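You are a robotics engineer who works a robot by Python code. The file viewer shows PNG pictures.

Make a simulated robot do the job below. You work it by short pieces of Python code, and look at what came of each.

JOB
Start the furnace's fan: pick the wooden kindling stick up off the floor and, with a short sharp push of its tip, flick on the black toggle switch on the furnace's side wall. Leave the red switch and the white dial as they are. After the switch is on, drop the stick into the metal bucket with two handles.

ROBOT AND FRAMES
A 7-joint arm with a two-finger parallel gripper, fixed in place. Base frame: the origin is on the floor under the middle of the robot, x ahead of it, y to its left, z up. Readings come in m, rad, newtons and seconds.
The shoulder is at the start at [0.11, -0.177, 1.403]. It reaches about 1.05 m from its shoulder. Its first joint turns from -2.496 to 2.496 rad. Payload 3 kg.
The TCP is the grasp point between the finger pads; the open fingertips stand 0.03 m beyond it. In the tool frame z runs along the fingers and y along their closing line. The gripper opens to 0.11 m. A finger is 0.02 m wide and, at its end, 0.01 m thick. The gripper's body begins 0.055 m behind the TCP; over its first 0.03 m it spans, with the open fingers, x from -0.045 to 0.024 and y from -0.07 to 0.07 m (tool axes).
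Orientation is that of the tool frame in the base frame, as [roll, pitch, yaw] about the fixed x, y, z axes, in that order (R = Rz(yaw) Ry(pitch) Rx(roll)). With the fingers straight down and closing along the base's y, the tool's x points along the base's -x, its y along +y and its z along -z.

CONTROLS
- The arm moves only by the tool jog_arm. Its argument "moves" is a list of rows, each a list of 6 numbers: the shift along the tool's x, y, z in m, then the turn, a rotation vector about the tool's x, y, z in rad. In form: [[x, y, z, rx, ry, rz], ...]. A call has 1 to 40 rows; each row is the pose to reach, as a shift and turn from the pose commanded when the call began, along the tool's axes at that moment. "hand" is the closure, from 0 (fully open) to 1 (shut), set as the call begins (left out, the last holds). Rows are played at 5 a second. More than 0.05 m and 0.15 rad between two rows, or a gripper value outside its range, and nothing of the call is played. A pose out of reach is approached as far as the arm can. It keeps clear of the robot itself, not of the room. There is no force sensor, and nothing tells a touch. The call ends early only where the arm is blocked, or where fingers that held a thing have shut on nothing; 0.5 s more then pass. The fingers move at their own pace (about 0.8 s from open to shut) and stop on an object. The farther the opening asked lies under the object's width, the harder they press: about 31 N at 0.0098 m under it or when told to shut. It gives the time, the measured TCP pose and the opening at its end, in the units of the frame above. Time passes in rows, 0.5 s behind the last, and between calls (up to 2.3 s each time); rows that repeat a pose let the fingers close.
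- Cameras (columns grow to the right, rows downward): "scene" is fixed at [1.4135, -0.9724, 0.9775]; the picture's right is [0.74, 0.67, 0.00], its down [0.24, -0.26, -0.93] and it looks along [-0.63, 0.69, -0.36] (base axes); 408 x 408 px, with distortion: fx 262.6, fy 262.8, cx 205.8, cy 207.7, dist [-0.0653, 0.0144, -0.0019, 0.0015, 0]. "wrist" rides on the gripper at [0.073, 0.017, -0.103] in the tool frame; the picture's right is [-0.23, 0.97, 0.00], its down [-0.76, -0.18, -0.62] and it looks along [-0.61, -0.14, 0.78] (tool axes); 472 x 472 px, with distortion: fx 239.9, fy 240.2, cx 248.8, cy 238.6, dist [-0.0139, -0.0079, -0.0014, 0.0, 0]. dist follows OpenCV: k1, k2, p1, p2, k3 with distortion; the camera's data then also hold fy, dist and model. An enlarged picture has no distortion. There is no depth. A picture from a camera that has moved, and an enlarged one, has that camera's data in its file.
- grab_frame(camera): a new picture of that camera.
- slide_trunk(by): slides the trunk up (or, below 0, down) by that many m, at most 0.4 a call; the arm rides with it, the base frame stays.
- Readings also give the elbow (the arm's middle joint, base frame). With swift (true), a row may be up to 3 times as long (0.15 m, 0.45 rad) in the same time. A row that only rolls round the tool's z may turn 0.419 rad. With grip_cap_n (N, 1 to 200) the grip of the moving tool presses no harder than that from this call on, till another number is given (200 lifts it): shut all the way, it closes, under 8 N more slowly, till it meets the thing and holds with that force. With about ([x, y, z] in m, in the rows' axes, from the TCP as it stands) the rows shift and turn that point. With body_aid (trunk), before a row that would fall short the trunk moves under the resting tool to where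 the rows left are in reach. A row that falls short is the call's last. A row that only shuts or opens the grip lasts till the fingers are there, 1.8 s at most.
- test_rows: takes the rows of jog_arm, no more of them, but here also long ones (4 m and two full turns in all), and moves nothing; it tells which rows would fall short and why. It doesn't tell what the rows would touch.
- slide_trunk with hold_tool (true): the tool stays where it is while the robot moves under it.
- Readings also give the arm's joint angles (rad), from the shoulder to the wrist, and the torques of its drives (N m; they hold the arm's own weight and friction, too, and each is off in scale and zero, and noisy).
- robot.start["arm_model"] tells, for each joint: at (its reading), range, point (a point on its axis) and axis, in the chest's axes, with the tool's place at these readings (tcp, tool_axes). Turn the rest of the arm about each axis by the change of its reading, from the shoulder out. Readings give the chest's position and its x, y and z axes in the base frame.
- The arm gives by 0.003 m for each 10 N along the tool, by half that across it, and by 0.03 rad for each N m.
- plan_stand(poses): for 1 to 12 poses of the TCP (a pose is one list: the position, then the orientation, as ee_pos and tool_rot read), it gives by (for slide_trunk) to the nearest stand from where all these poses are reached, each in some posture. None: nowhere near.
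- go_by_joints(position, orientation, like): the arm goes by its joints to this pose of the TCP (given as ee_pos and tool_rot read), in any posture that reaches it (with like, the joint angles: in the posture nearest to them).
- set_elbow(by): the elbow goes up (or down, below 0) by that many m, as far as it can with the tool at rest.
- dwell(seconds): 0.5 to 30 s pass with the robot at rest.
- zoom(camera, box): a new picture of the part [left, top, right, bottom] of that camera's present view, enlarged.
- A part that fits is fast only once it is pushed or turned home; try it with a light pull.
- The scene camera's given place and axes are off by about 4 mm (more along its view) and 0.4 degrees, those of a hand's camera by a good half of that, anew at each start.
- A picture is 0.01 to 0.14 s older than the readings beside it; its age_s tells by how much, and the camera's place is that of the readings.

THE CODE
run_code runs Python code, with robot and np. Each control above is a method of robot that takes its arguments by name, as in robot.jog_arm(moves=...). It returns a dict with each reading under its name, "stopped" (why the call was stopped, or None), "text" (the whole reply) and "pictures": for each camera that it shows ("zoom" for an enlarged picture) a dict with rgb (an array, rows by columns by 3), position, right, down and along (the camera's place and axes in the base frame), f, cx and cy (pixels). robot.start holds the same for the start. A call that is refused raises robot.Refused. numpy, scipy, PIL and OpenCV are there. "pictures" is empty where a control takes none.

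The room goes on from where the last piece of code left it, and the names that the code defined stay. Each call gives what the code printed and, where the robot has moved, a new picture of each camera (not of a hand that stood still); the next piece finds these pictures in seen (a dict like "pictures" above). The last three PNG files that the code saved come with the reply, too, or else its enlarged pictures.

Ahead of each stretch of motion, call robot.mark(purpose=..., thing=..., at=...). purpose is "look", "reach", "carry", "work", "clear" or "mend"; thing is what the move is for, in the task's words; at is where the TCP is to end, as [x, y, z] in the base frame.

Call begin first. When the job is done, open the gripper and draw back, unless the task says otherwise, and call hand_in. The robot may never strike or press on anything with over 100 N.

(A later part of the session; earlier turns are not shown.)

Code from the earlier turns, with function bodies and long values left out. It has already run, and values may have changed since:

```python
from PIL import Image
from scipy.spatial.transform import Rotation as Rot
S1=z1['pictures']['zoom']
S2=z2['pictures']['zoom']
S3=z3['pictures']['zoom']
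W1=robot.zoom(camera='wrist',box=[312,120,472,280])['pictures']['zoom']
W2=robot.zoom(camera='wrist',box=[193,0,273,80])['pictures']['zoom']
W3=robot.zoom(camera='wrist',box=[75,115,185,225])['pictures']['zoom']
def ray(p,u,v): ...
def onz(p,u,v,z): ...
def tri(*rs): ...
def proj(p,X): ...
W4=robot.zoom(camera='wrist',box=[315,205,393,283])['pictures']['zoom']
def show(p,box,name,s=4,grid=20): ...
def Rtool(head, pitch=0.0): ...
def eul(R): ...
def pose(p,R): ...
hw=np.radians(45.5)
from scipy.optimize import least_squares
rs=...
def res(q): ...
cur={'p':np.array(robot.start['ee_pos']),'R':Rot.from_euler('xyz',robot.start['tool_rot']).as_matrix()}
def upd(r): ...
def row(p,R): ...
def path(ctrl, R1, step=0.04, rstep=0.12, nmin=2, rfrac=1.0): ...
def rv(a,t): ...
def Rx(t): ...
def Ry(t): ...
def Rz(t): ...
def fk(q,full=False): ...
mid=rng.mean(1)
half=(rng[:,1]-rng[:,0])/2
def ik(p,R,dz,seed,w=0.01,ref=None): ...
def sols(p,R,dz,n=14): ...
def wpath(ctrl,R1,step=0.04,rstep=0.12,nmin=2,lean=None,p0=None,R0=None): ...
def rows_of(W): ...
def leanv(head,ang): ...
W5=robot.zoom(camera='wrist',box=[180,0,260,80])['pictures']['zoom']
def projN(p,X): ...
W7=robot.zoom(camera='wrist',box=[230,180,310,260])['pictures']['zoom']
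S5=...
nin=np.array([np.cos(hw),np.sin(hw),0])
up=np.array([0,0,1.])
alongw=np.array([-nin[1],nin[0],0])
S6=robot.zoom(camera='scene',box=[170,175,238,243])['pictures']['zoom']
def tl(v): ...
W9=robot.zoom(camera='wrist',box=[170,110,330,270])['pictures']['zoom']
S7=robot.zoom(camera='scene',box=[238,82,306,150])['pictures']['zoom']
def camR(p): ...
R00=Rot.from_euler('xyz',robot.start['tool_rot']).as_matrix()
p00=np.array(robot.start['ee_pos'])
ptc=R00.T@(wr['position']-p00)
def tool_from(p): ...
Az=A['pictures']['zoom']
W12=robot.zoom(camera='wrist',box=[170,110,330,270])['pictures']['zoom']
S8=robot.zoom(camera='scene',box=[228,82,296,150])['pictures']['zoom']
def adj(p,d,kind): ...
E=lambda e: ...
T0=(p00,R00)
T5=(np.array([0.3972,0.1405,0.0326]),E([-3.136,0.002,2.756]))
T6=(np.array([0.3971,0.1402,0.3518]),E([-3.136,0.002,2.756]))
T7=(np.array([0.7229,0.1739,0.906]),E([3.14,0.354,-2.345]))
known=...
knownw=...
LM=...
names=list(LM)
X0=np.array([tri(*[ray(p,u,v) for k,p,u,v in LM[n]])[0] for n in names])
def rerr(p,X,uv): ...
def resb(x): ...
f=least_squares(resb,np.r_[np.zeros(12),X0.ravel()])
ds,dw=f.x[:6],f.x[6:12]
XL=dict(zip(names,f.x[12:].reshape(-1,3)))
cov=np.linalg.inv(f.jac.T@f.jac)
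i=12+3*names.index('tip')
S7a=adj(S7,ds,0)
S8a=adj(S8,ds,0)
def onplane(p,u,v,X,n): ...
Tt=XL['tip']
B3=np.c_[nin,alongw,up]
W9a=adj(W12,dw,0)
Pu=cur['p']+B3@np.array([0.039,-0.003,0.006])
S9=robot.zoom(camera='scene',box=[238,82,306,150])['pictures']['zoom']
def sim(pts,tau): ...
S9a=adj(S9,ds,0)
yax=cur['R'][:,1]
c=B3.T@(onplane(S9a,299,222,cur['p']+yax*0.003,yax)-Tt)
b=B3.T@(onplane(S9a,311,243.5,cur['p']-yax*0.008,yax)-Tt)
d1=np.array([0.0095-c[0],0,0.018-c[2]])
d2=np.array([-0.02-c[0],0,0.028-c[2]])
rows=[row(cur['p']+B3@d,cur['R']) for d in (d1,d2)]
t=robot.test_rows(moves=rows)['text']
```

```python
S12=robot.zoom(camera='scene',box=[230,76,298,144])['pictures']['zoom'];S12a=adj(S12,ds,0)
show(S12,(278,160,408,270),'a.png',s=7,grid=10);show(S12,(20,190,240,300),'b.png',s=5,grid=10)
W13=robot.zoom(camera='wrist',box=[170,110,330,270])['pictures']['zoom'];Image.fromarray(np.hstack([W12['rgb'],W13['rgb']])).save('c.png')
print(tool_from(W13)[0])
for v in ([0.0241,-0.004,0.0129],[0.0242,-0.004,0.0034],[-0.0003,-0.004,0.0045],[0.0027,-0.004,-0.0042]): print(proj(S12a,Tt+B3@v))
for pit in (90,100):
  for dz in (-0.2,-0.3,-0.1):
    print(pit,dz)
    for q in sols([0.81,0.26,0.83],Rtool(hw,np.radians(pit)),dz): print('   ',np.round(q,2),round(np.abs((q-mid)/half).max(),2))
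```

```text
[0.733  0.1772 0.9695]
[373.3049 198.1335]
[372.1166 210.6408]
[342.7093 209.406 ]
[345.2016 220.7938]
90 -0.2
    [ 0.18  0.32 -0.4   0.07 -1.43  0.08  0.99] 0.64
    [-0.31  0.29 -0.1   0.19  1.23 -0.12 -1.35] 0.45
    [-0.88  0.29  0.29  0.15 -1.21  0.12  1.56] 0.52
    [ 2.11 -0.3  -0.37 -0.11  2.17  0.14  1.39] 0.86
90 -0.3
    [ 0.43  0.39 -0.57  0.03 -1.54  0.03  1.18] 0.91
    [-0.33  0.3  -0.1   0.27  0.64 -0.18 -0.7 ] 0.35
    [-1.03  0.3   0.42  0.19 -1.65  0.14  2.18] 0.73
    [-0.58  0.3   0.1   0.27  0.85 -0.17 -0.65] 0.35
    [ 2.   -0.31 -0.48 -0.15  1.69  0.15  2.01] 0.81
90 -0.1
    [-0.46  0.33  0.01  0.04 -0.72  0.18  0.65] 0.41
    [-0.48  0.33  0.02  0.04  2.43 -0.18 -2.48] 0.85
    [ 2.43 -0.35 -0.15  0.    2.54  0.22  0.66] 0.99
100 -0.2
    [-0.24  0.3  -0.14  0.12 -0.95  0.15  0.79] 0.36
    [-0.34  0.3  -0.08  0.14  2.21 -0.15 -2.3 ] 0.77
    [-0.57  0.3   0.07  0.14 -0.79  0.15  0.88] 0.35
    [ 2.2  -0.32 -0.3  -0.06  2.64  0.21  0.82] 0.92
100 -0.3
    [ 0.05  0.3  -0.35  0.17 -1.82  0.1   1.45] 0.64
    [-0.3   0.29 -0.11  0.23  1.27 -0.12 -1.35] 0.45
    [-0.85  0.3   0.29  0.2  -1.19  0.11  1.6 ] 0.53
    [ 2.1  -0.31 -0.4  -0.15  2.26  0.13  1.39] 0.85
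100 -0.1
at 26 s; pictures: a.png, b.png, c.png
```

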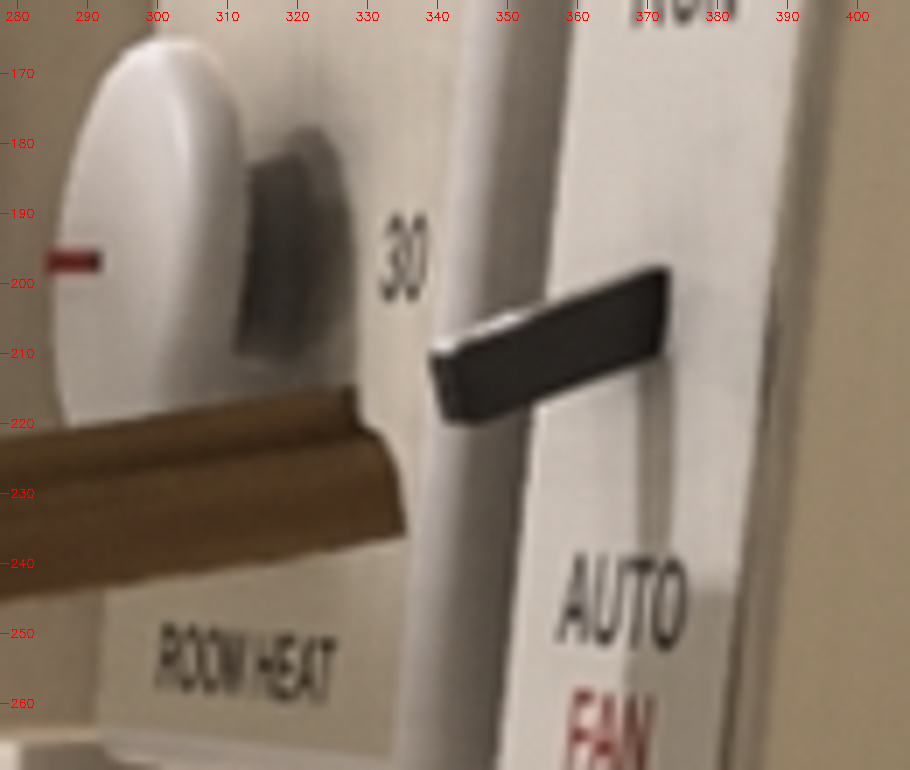

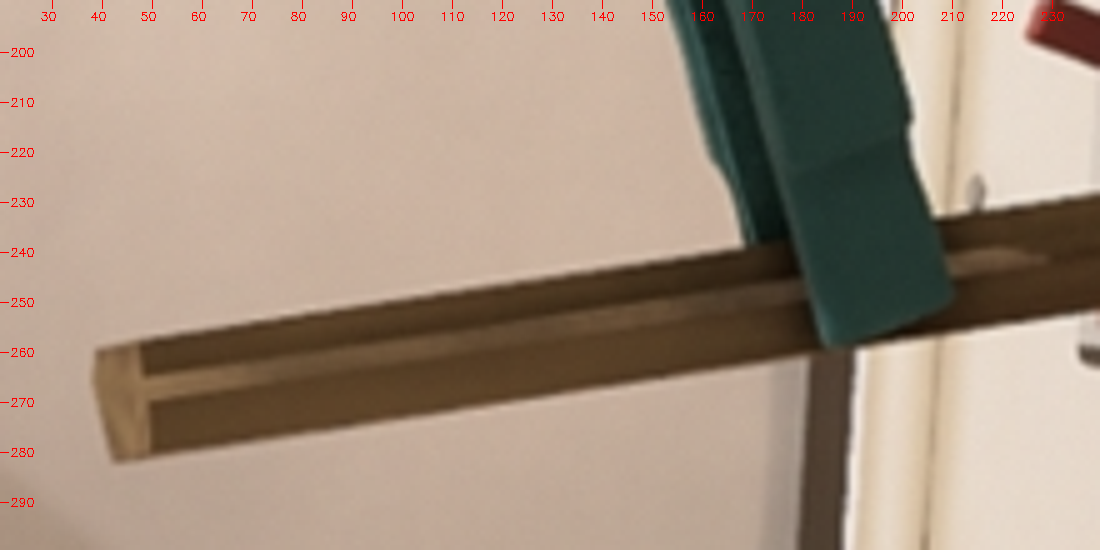

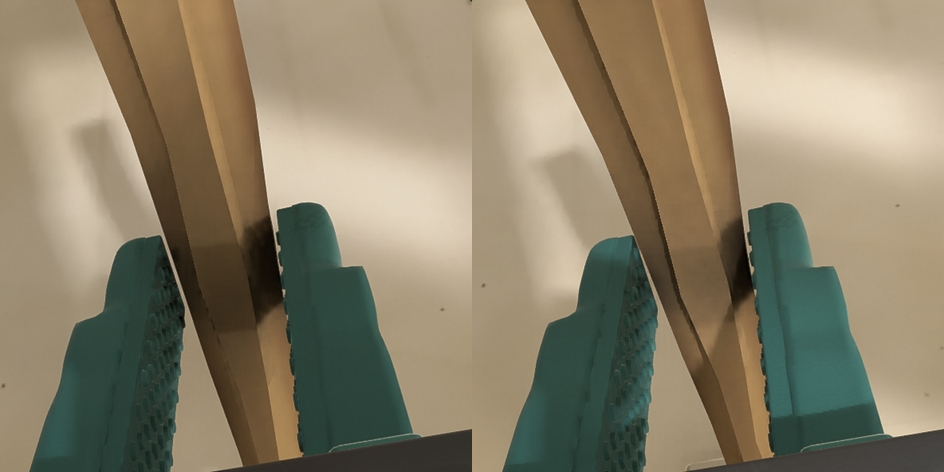

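```python
cur['p']=np.array([0.7333,0.1775,0.9695])
yax=cur['R'][:,1];L={}
for nm,uv,y in [('top',(328.3,214.7),0.003),('bot',(335.5,236.3),-0.008),('rearbot',(49.5,280.5),-0.011),('reartop',(48,258),-0.006)]:
    X=onplane(S12a,*uv,cur['p']+yax*y,yax);L[nm]=cur['R'].T@(X-cur['p']);print(nm,L[nm],B3.T@(X-Tt))
ang=np.arctan2(L['bot'][2]-L['rearbot'][2],L['rearbot'][0]-L['bot'][0]);print(np.degrees(ang))
W13a=adj(W13,dw,0);nl=np.array([np.sin(ang),0,np.cos(ang)])
for uv in [(54,0),(128,175),(246,465),(237,0),(259,130),(301,455)]:
    print(uv,cur['R'].T@(onplane(W13a,*uv,tl([0,0,0.025]),cur['R']@nl)-cur['p']))
face=(L['top']+L['bot'])/2;face[1]=0;print(face)
Rv=Rtool(hw,np.radians(91))
def tippath(ctrl,R1,tip,**k):
    W=wpath(ctrl,R1,p0=tl(tip),**k);return [(p-R@tip,R) for p,R in W]
Wv=tippath([Tt+B3@[-0.04,0,-0.025],Tt+B3@[-0.008,0,-0.036]],Rv,face,rstep=0.125)
print(len(Wv),robot.test_rows(moves=rows_of(Wv)+[row(Wv[-1][0]+B3@d,Rv) for d in ([0.015,0,0],[0.008,0,0.05],[-0.03,0,0.04])])['text'])
q=np.array(cur['r']['joint angles'])
for p,R in Wv:
    q,e=ik(p,R,-0.2,q,w=0.02,ref=q);print(B3.T@(p+R@L['bot']-Tt),B3.T@(p+R@L['rearbot']-Tt),np.round(q,2),round(e,4))
```

```text
top [-0.1148  0.003   0.0407] [-0.0104  0.      0.0006]
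bot [-0.1126 -0.008   0.0574] [-0.0066 -0.011  -0.0159]
rearbot [ 0.1177 -0.011   0.0067] [-0.2403 -0.0145 -0.0477]
reartop [ 0.1127 -0.006  -0.0096] [-0.2413 -0.0095 -0.0306]
12.407950522307479
(54, 0) [ 0.0598 -0.0126  0.0118]
(128, 175) [ 0.0285 -0.012   0.0187]
(246, 465) [-0.0731 -0.0112  0.0411]
(237, 0) [0.0533 0.0143 0.0133]
(259, 130) [0.0314 0.0134 0.0181]
(301, 455) [-0.0726  0.0054  0.041 ]
[-0.1137  0.      0.0491]
12 every row is in reach
[-0.0078 -0.0108 -0.0166] [-0.2396 -0.0143 -0.0597] [ 0.2   0.55 -0.45  0.14  0.1  -0.59 -0.05] 0.0003
[-0.01   -0.0105 -0.0182] [-0.2366 -0.014  -0.0835] [ 0.35  0.52 -0.55  0.15 -0.   -0.56 -0.04] 0.0005
[-0.0127 -0.0101 -0.0202] [-0.2297 -0.0136 -0.1125] [ 0.39  0.42 -0.63  0.21 -0.28 -0.55 -0.16] 0.002
[-0.0151 -0.0097 -0.0225] [-0.2194 -0.0131 -0.1404] [ 0.27  0.32 -0.63  0.29 -0.49 -0.54 -0.37] 0.0014
[-0.0171 -0.0093 -0.0252] [-0.2056 -0.0126 -0.1669] [ 0.22  0.26 -0.63  0.32 -0.54 -0.5  -0.51] 0.0005
[-0.0178 -0.0088 -0.0286] [-0.1878 -0.012  -0.192 ] [ 0.19  0.22 -0.62  0.34 -0.49 -0.45 -0.62] 0.0002
[-0.0159 -0.0084 -0.0319] [-0.1649 -0.0116 -0.2147] [ 0.19  0.19 -0.6   0.33 -0.37 -0.39 -0.71] 0.0002
[-0.0123 -0.0082 -0.0341] [-0.1381 -0.0113 -0.2336] [ 0.2   0.18 -0.56  0.32 -0.19 -0.33 -0.79] 0.0003
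[-0.0082 -0.0081 -0.0355] [-0.109  -0.0112 -0.2488] [ 0.21  0.18 -0.52  0.28  0.04 -0.26 -0.89] 0.0005
[-0.0039 -0.008  -0.0364] [-0.0782 -0.0111 -0.2602] [ 0.18  0.2  -0.45  0.24  0.37 -0.19 -1.07] 0.001
[-0.0011 -0.008  -0.0368] [-0.057  -0.011  -0.2659] [ 0.11  0.22 -0.38  0.22  0.73 -0.15 -1.29] 0.0014
[ 0.0004 -0.008  -0.0369] [-0.0463 -0.011  -0.2681] [ 0.05  0.23 -0.33  0.21  0.97 -0.14 -1.45] 0.0011
at 26 s; pictures: scene, wrist
```

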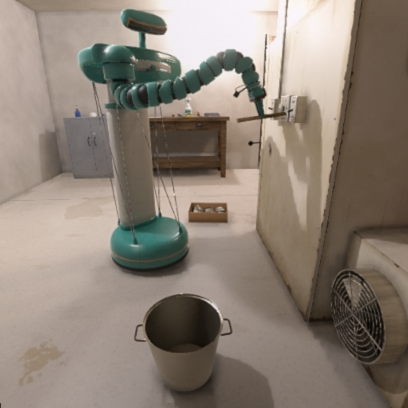

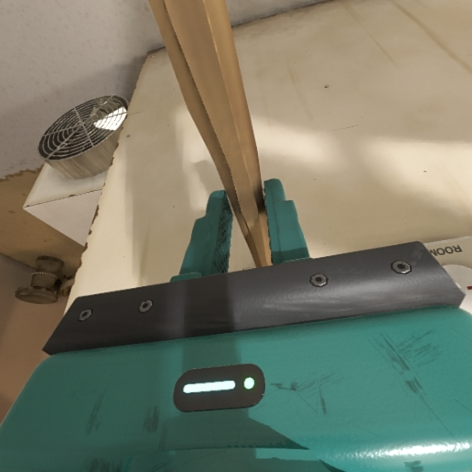

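```python
face=np.array([-0.1125,-0.0035,0.0488])
Rv=Rtool(hw,np.radians(88.5))
Wv=tippath([Tt+B3@[-0.045,0,-0.03],Tt+B3@[0.005,0,-0.033]],Rv,face,rstep=0.115)
t=robot.test_rows(moves=rows_of(Wv)+[row(Wv[-1][0]+B3@d,Rv) for d in ([-0.008,0,0.05],[-0.04,0,0.04])])['text'];print(len(Wv),t)
if t.startswith('every'):
    robot.mark(purpose='mend',thing='wooden kindling stick, set upright under the black toggle switch',at=Wv[-1][0].tolist())
    upd(robot.jog_arm(moves=rows_of(Wv)))
    S13=robot.zoom(camera='scene',box=[246,88,314,156])['pictures']['zoom'];S13a=adj(S13,ds,0)
    W14=robot.zoom(camera='wrist',box=[170,110,330,270])['pictures']['zoom']
    show(S13,(195,100,315,220),'a.png',s=7,grid=10);Image.fromarray(S13['rgb']).save('b.png');Image.fromarray(W14['rgb']).save('c.png')
    print(Wv[-1][0],tool_from(W14)[0])
```

```text
13 every row is in reach
time_s: 29.2
ee_pos: [0.7842, 0.2439, 0.827]
tool_rot: [3.049, 1.538, -2.439]
gripper_width: 0.0229
joint angles: [0.133, 0.236, -0.403, 0.194, 0.717, -0.134, -1.286]
joint torques: [-0.38, 15.84, -7.71, 5.94, 0.84, 0.41, -0.05]
elbow: [0.4234, -0.0155, 0.82]
joints allow a turn about the tool's z of: [6.109, -2.094]
trunk travel left (down, up): [-0.51, 0.38]
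chest position: [0.004, -0.0013, 1.1191]
chest axes: [[1.0, -0.0003, -0.0019], [0.0003, 1.0, 0.0006], [0.0019, -0.0006, 1.0]] | stopped: None
[0.7884 0.2432 0.8261] [0.7862 0.2452 0.8278]
at 29 s; pictures: scene, wrist, a.png, b.png, c.png
```

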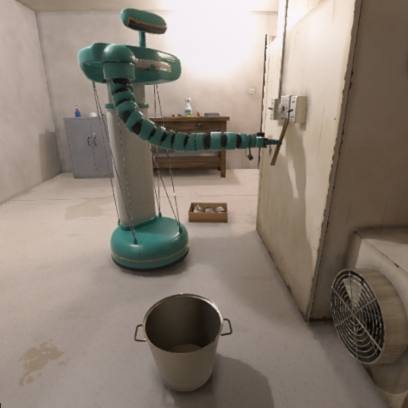

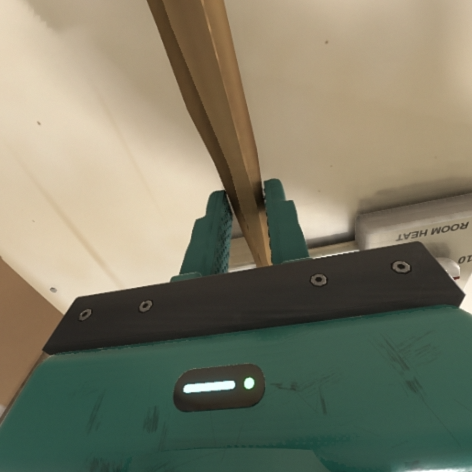

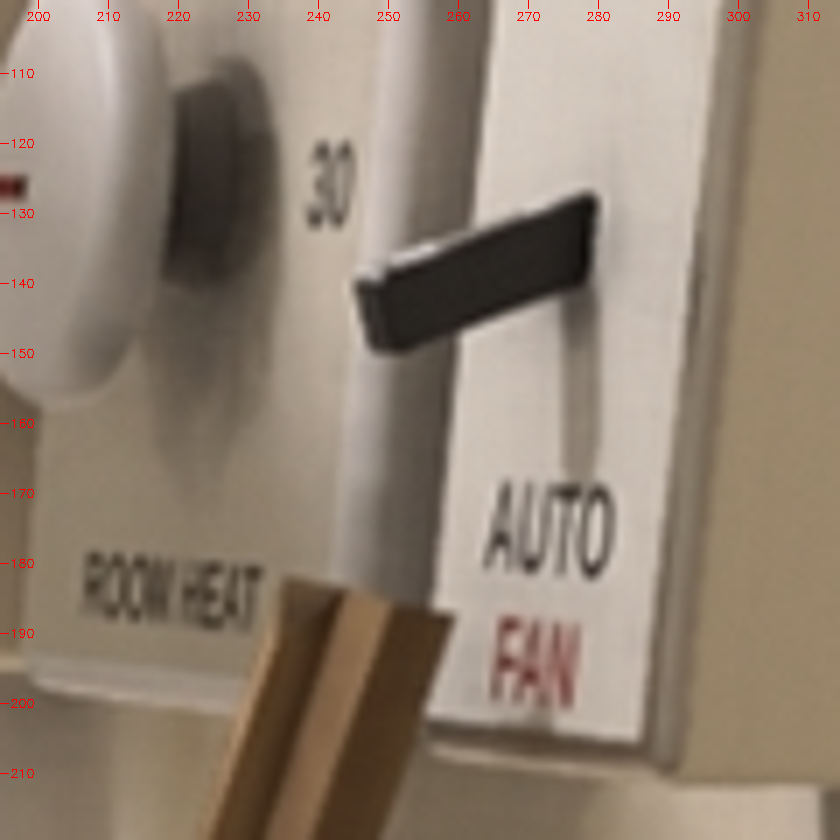

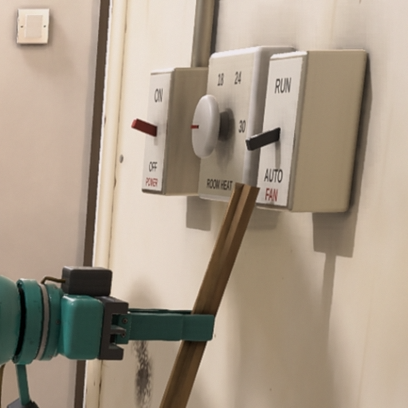

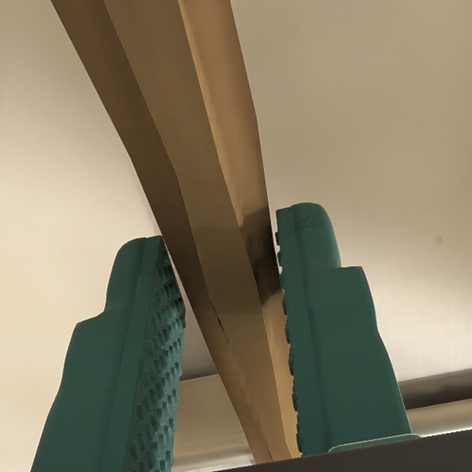

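```python
W15=robot.zoom(camera='wrist',box=[352,180,472,300])['pictures']['zoom'];W15a=adj(W15,dw,0);W14a=adj(W14,dw,0)
W16=robot.zoom(camera='wrist',box=[200,160,370,330])['pictures']['zoom'];W16a=adj(W16,dw,0)
for n in ('T','thc','30'):print(n,proj(W15a,XL[n]))
for n in ('fanc','A','tip'):print(n,proj(W16a,XL[n]),B3.T@(XL[n]-Tt))
pt,Rt=tool_from(W14);pt=pt+Rt@(ptc-np.array([0.0738,0.0184,-0.1021]))
for uv in [(52,0),(133,165),(255,463),(232,0),(256,115),(302,455)]:
    X=onplane(W14a,*uv,pt+Rt@[0,0,0.025],Rt@nl);print(uv,Rt.T@(X-pt),B3.T@(X-Tt))
for nm,uv,y in [('top',(235,182),0.001),('mid',(250,185),-0.009),('bot',(259.5,187.5),-0.009)]:
    X=onplane(S13a,*uv,pt+Rt[:,1]*y,Rt[:,1]);print(nm,Rt.T@(X-pt),B3.T@(X-Tt))
print(B3.T@(pt+Rt@face-Tt),B3.T@(tl(face)-Tt))
```

```text
T [193.3035 230.5675]
thc [ 76.715 221.607]
30 [113.1036 368.6784]
fanc [ 81.0269 306.9623] [ 0.0237 -0.0359 -0.0464]
A [180.027  305.9798] [ 0.0234  0.0006 -0.0387]
tip [200.6437 420.7849] [0. 0. 0.]
(52, 0) [ 0.0602 -0.0131  0.0118] [-0.0371 -0.0061 -0.2024]
(133, 165) [ 0.0307 -0.0107  0.0183] [-0.0296 -0.0037 -0.1731]
(255, 463) [-0.0728 -0.0091  0.041 ] [-0.0034 -0.0023 -0.0705]
(232, 0) [0.0538 0.0132 0.0132] [-0.0355  0.0203 -0.196 ]
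(256, 115) [0.0347 0.0131 0.0174] [-0.0307  0.0201 -0.1771]
(302, 455) [-0.0726  0.0051  0.041 ] [-0.0035  0.0119 -0.0707]
top [-0.1144  0.001   0.0387] [-0.0043  0.0077 -0.0289]
mid [-0.1126 -0.009   0.048 ] [ 0.005  -0.0023 -0.031 ]
bot [-0.1108 -0.009   0.0562] [ 0.0131 -0.0022 -0.033 ]
[ 0.0058  0.0032 -0.0311] [ 0.0033  0.0032 -0.0325]
at 29 s; pictures: 145_zoom.png, 146_zoom.png
```

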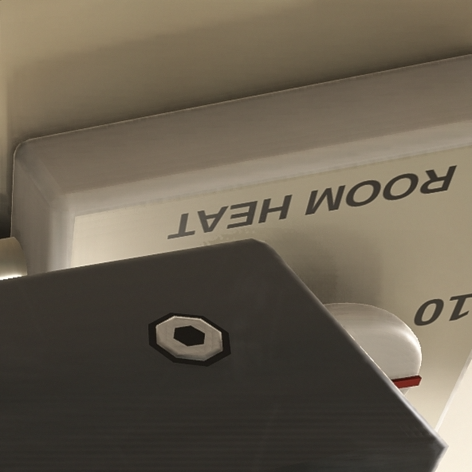

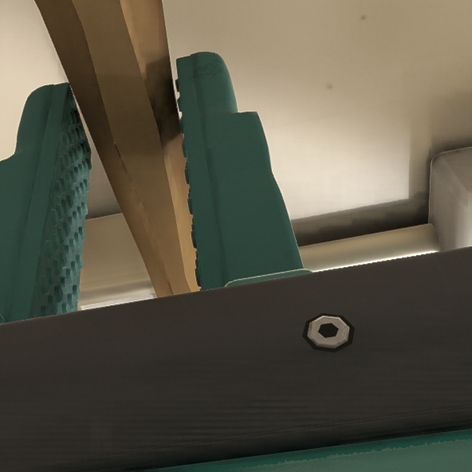

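```python
d1=np.array([-0.006,-0.003,0.046]);d2=np.array([-0.04,-0.003,0.044])
rows=[row(cur['p']+B3@d,cur['R']) for d in (d1,d1,d2)]
t=robot.test_rows(moves=rows)['text'];print(t)
if t.startswith('every'):
    robot.mark(purpose='work',thing='black toggle switch',at=(cur['p']+B3@d2).tolist())
    upd(robot.jog_arm(moves=rows,swift=True))
    S14=robot.zoom(camera='scene',box=[246,84,314,152])['pictures']['zoom']
    S15=robot.zoom(camera='scene',box=[308,262,408,372])['pictures']['zoom']
```

```text
every row is in reach
time_s: 30.6
ee_pos: [0.7598, 0.2173, 0.8729]
tool_rot: [3.014, 1.543, -2.475]
gripper_width: 0.0229
joint angles: [0.216, 0.171, -0.517, 0.278, 0.319, -0.22, -1.131]
joint torques: [-0.51, 14.27, -9.51, 3.56, 1.11, 0.82, 0.01]
elbow: [0.391, -0.0054, 0.8344]
joints allow a turn about the tool's z of: [4.189, -2.443]
trunk travel left (down, up): [-0.51, 0.38]
chest position: [0.0039, -0.0012, 1.1191]
chest axes: [[1.0, -0.0001, -0.0018], [0.0001, 1.0, 0.0005], [0.0018, -0.0005, 1.0]] | stopped: None
at 31 s; pictures: scene, wrist, 149_zoom.png, 150_zoom.png
```

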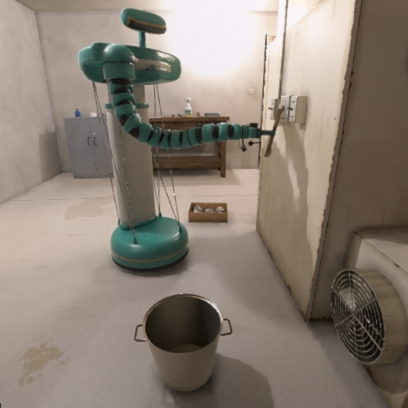

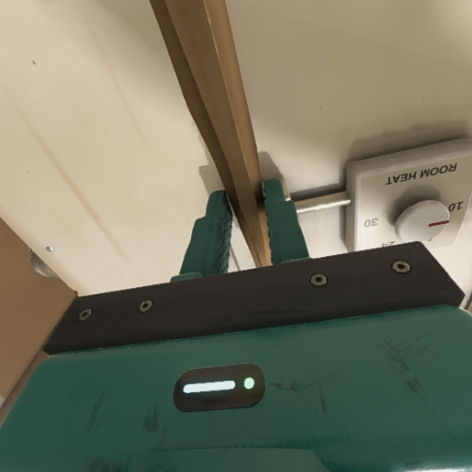

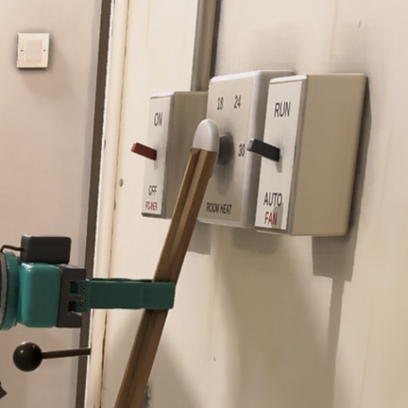

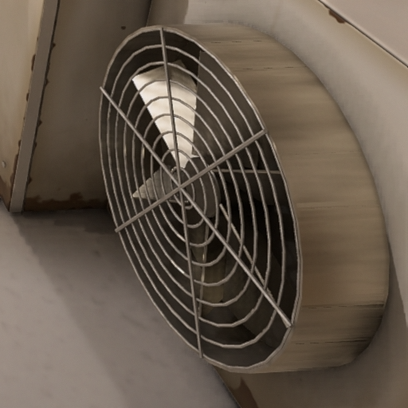

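```python
def res2(q):
    return [np.linalg.norm(onz(adj(p,d,0),u,v,q[2])[:2]-q[:2])-q[3] for (p,l),d in zip(rs,(ds,dw)) for u,v in l]
BK=least_squares(res2,[0.84,-0.47,0.23,0.14]).x;print(BK)
Rd=Rtool(np.radians(-20),np.radians(45))
Pd=np.array([BK[0],BK[1],0])-Rd@np.array([0.003,0,0.024]);Pd[2]=0.295
Wd=wpath([[0.85,-0.10,0.83],Pd+[0,0,0.4]],Rd,step=0.043)
t=robot.test_rows(moves=rows_of(Wd))['text'];print(Pd,len(Wd),t)
if t.startswith('every'):
    robot.mark(purpose='carry',thing='wooden kindling stick, into the metal bucket with two handles',at=Pd.tolist())
    upd(robot.jog_arm(moves=rows_of(Wd)))
```

```text
[ 0.8435 -0.4689  0.2467  0.1493]
[ 0.8295 -0.4639  0.295 ] 19 every row is in reach
time_s: 37.9
ee_pos: [0.83, -0.4609, 0.6934]
tool_rot: [-3.139, 0.785, 2.794]
gripper_width: 0.0229
joint angles: [0.63, 0.29, -0.185, 0.225, -0.206, -0.339, -0.054]
joint torques: [-0.37, 19.54, -2.21, 5.58, 0.02, 0.87, 0.04]
elbow: [0.4752, -0.32, 0.8408]
joints allow a turn about the tool's z of: [2.967, -5.934]
trunk travel left (down, up): [-0.51, 0.38]
chest position: [0.0013, -0.003, 1.1202]
chest axes: [[1.0, 0.0, -0.0021], [0.0, 1.0, 0.0022], [0.0021, -0.0022, 1.0]] | stopped: None
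at 38 s; pictures: scene, wrist
```

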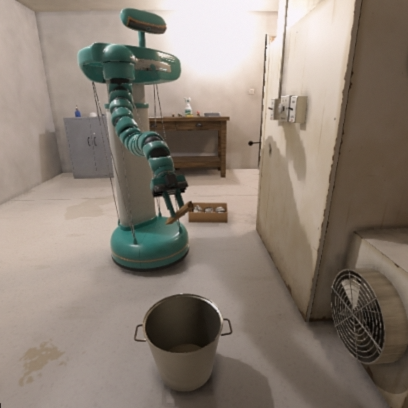

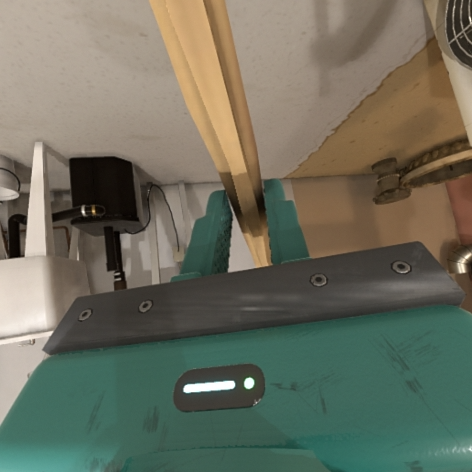

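```python
robot.zoom(camera='wrist',box=[0,140,80,220])
S16=robot.zoom(camera='scene',box=[255,75,323,143])['pictures']['zoom']
S17=robot.zoom(camera='scene',box=[140,160,215,235])['pictures']['zoom']
for nm,v in [('tip',face),('rear',[0.116,0,-0.002]),('cam',[0.073,0.017,-0.103])]:
    X=tl(v);print(nm,X-[0,0,0.4],'r',np.linalg.norm(X[:2]-BK[:2]),proj(adj(S17,ds,0),X))
```

```text
tip [ 0.936  -0.5032  0.3384] r 0.09867222275054521 [273.2264 240.3177]
rear [ 0.7515 -0.4325  0.2128] r 0.09891308748576642 [155.1259 330.9329]
cam [ 0.7189 -0.4023  0.3146] r 0.1412654641522822 [149.0518 161.134 ]
at 40 s; pictures: 155_zoom.png, 156_zoom.png, 157_zoom.png
```

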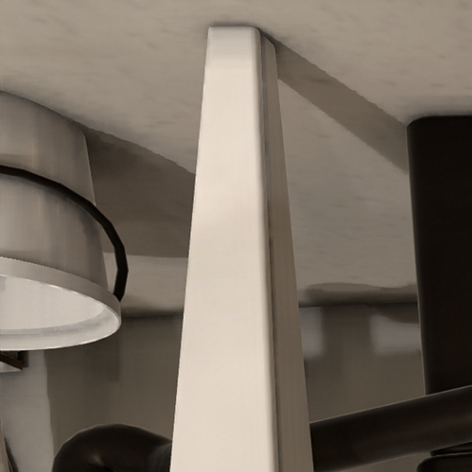

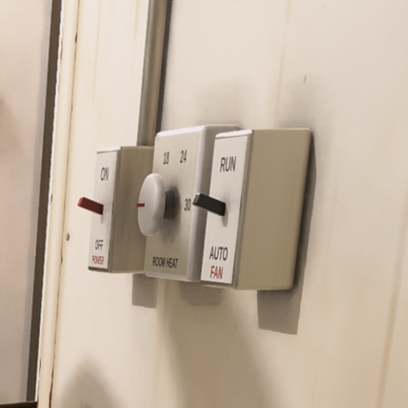

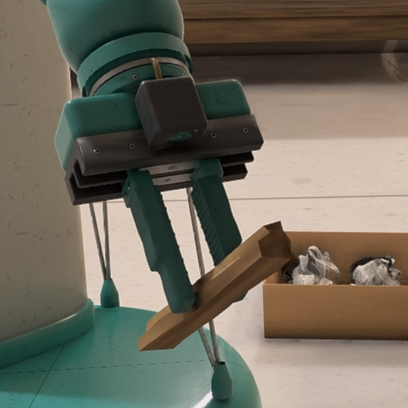

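```python
upd(robot.slide_trunk(by=-0.4))
S18=robot.zoom(camera='scene',box=[115,240,255,380])['pictures']['zoom']
```

```text
time_s: 47.4
ee_pos: [0.83, -0.4623, 0.2937]
tool_rot: [-3.139, 0.785, 2.794]
gripper_width: 0.0229
joint angles: [0.693, 0.293, -0.23, 0.216, -0.262, -0.333, -0.051]
joint torques: [-0.09, 19.51, -3.27, 6.15, 0.08, 1.03, 0.0]
elbow: [0.4725, -0.3197, 0.4437]
trunk travel left (down, up): [-0.11, 0.78]
chest position: [0.0018, -0.0013, 0.7169]
chest axes: [[1.0, 0.0001, -0.0021], [-0.0001, 1.0, 0.0022], [0.0021, -0.0022, 1.0]] | stopped: None
at 48 s; pictures: scene, wrist, 159_zoom.png
```

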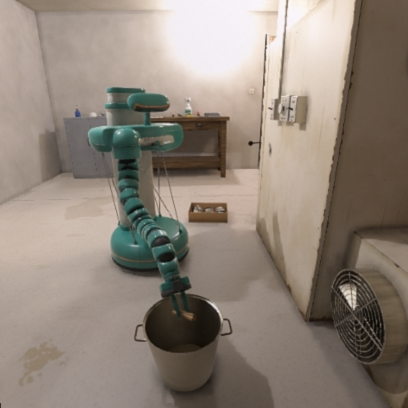

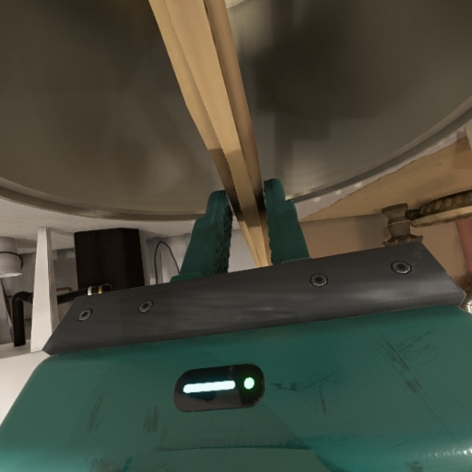

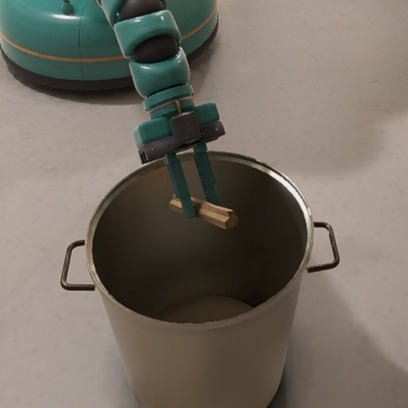

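```python
Pe=np.array([0.78,-0.445,0.46]);Re=Rtool(np.radians(-20),np.radians(15))
rows=rows_of(wpath([cur['p']+[-0.01,0,0.1],Pe],Re))
t=robot.test_rows(moves=rows)['text'];print(t)
if t.startswith('every'):
    robot.mark(purpose='clear',thing='wooden kindling stick, dropped into the metal bucket',at=Pe.tolist())
    r=robot.jog_arm(moves=[[0]*6],hand=0.0);print(r['gripper_width'],r['stopped'])
    upd(robot.jog_arm(moves=rows))
    robot.zoom(camera='scene',box=[120,275,250,405])
    robot.zoom(camera='wrist',box=[110,0,330,220])
    robot.zoom(camera='scene',box=[255,75,323,143])
```

```text
every row is in reach
0.11 None
time_s: 53.7
ee_pos: [0.7774, -0.446, 0.4587]
tool_rot: [3.14, 0.263, 2.79]
gripper_width: 0.11
joint angles: [0.799, 0.468, -0.298, 0.175, -0.134, -0.62, 0.073]
joint torques: [-0.3, 19.24, -1.24, 4.79, 0.05, 0.25, 0.01]
elbow: [0.5163, -0.3675, 0.6277]
joints allow a turn about the tool's z of: [2.967, -3.142]
trunk travel left (down, up): [-0.11, 0.78]
chest position: [0.0016, -0.0022, 0.7184]
chest axes: [[1.0, -0.0001, -0.0022], [0.0001, 1.0, 0.0024], [0.0022, -0.0024, 1.0]] | stopped: None
at 54 s; pictures: scene, wrist, 164_zoom.png, 165_zoom.png, 166_zoom.png
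```

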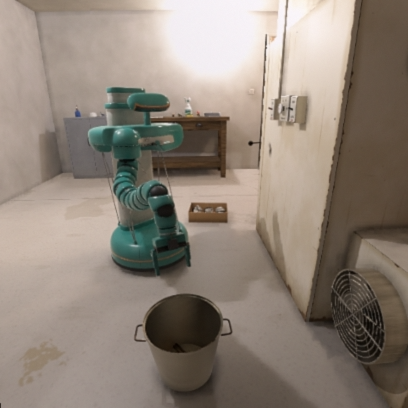

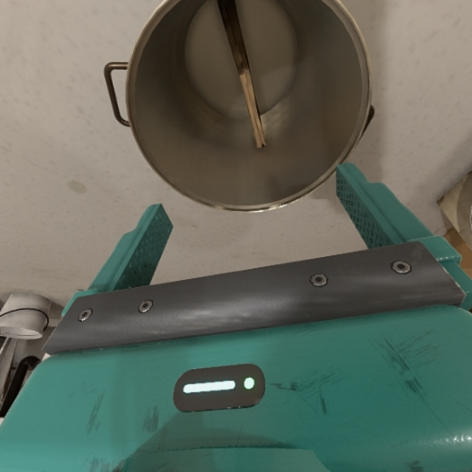

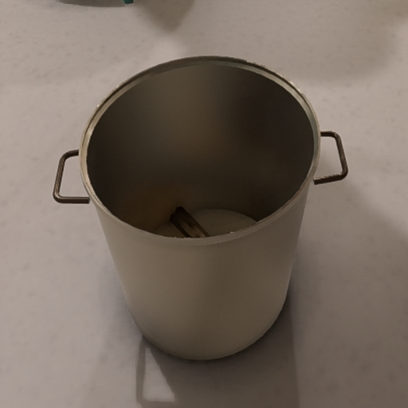

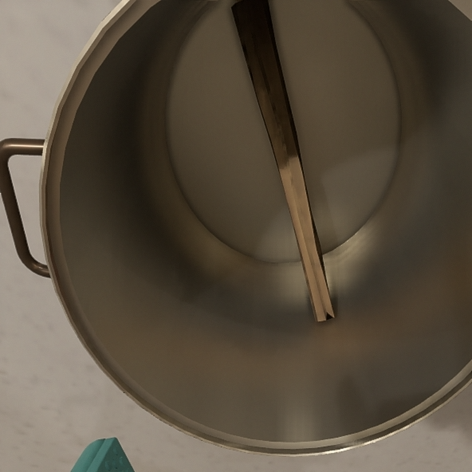

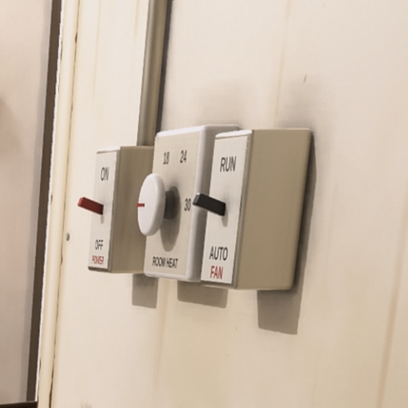

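Request:
hand_in()

```text
Handed in.
```

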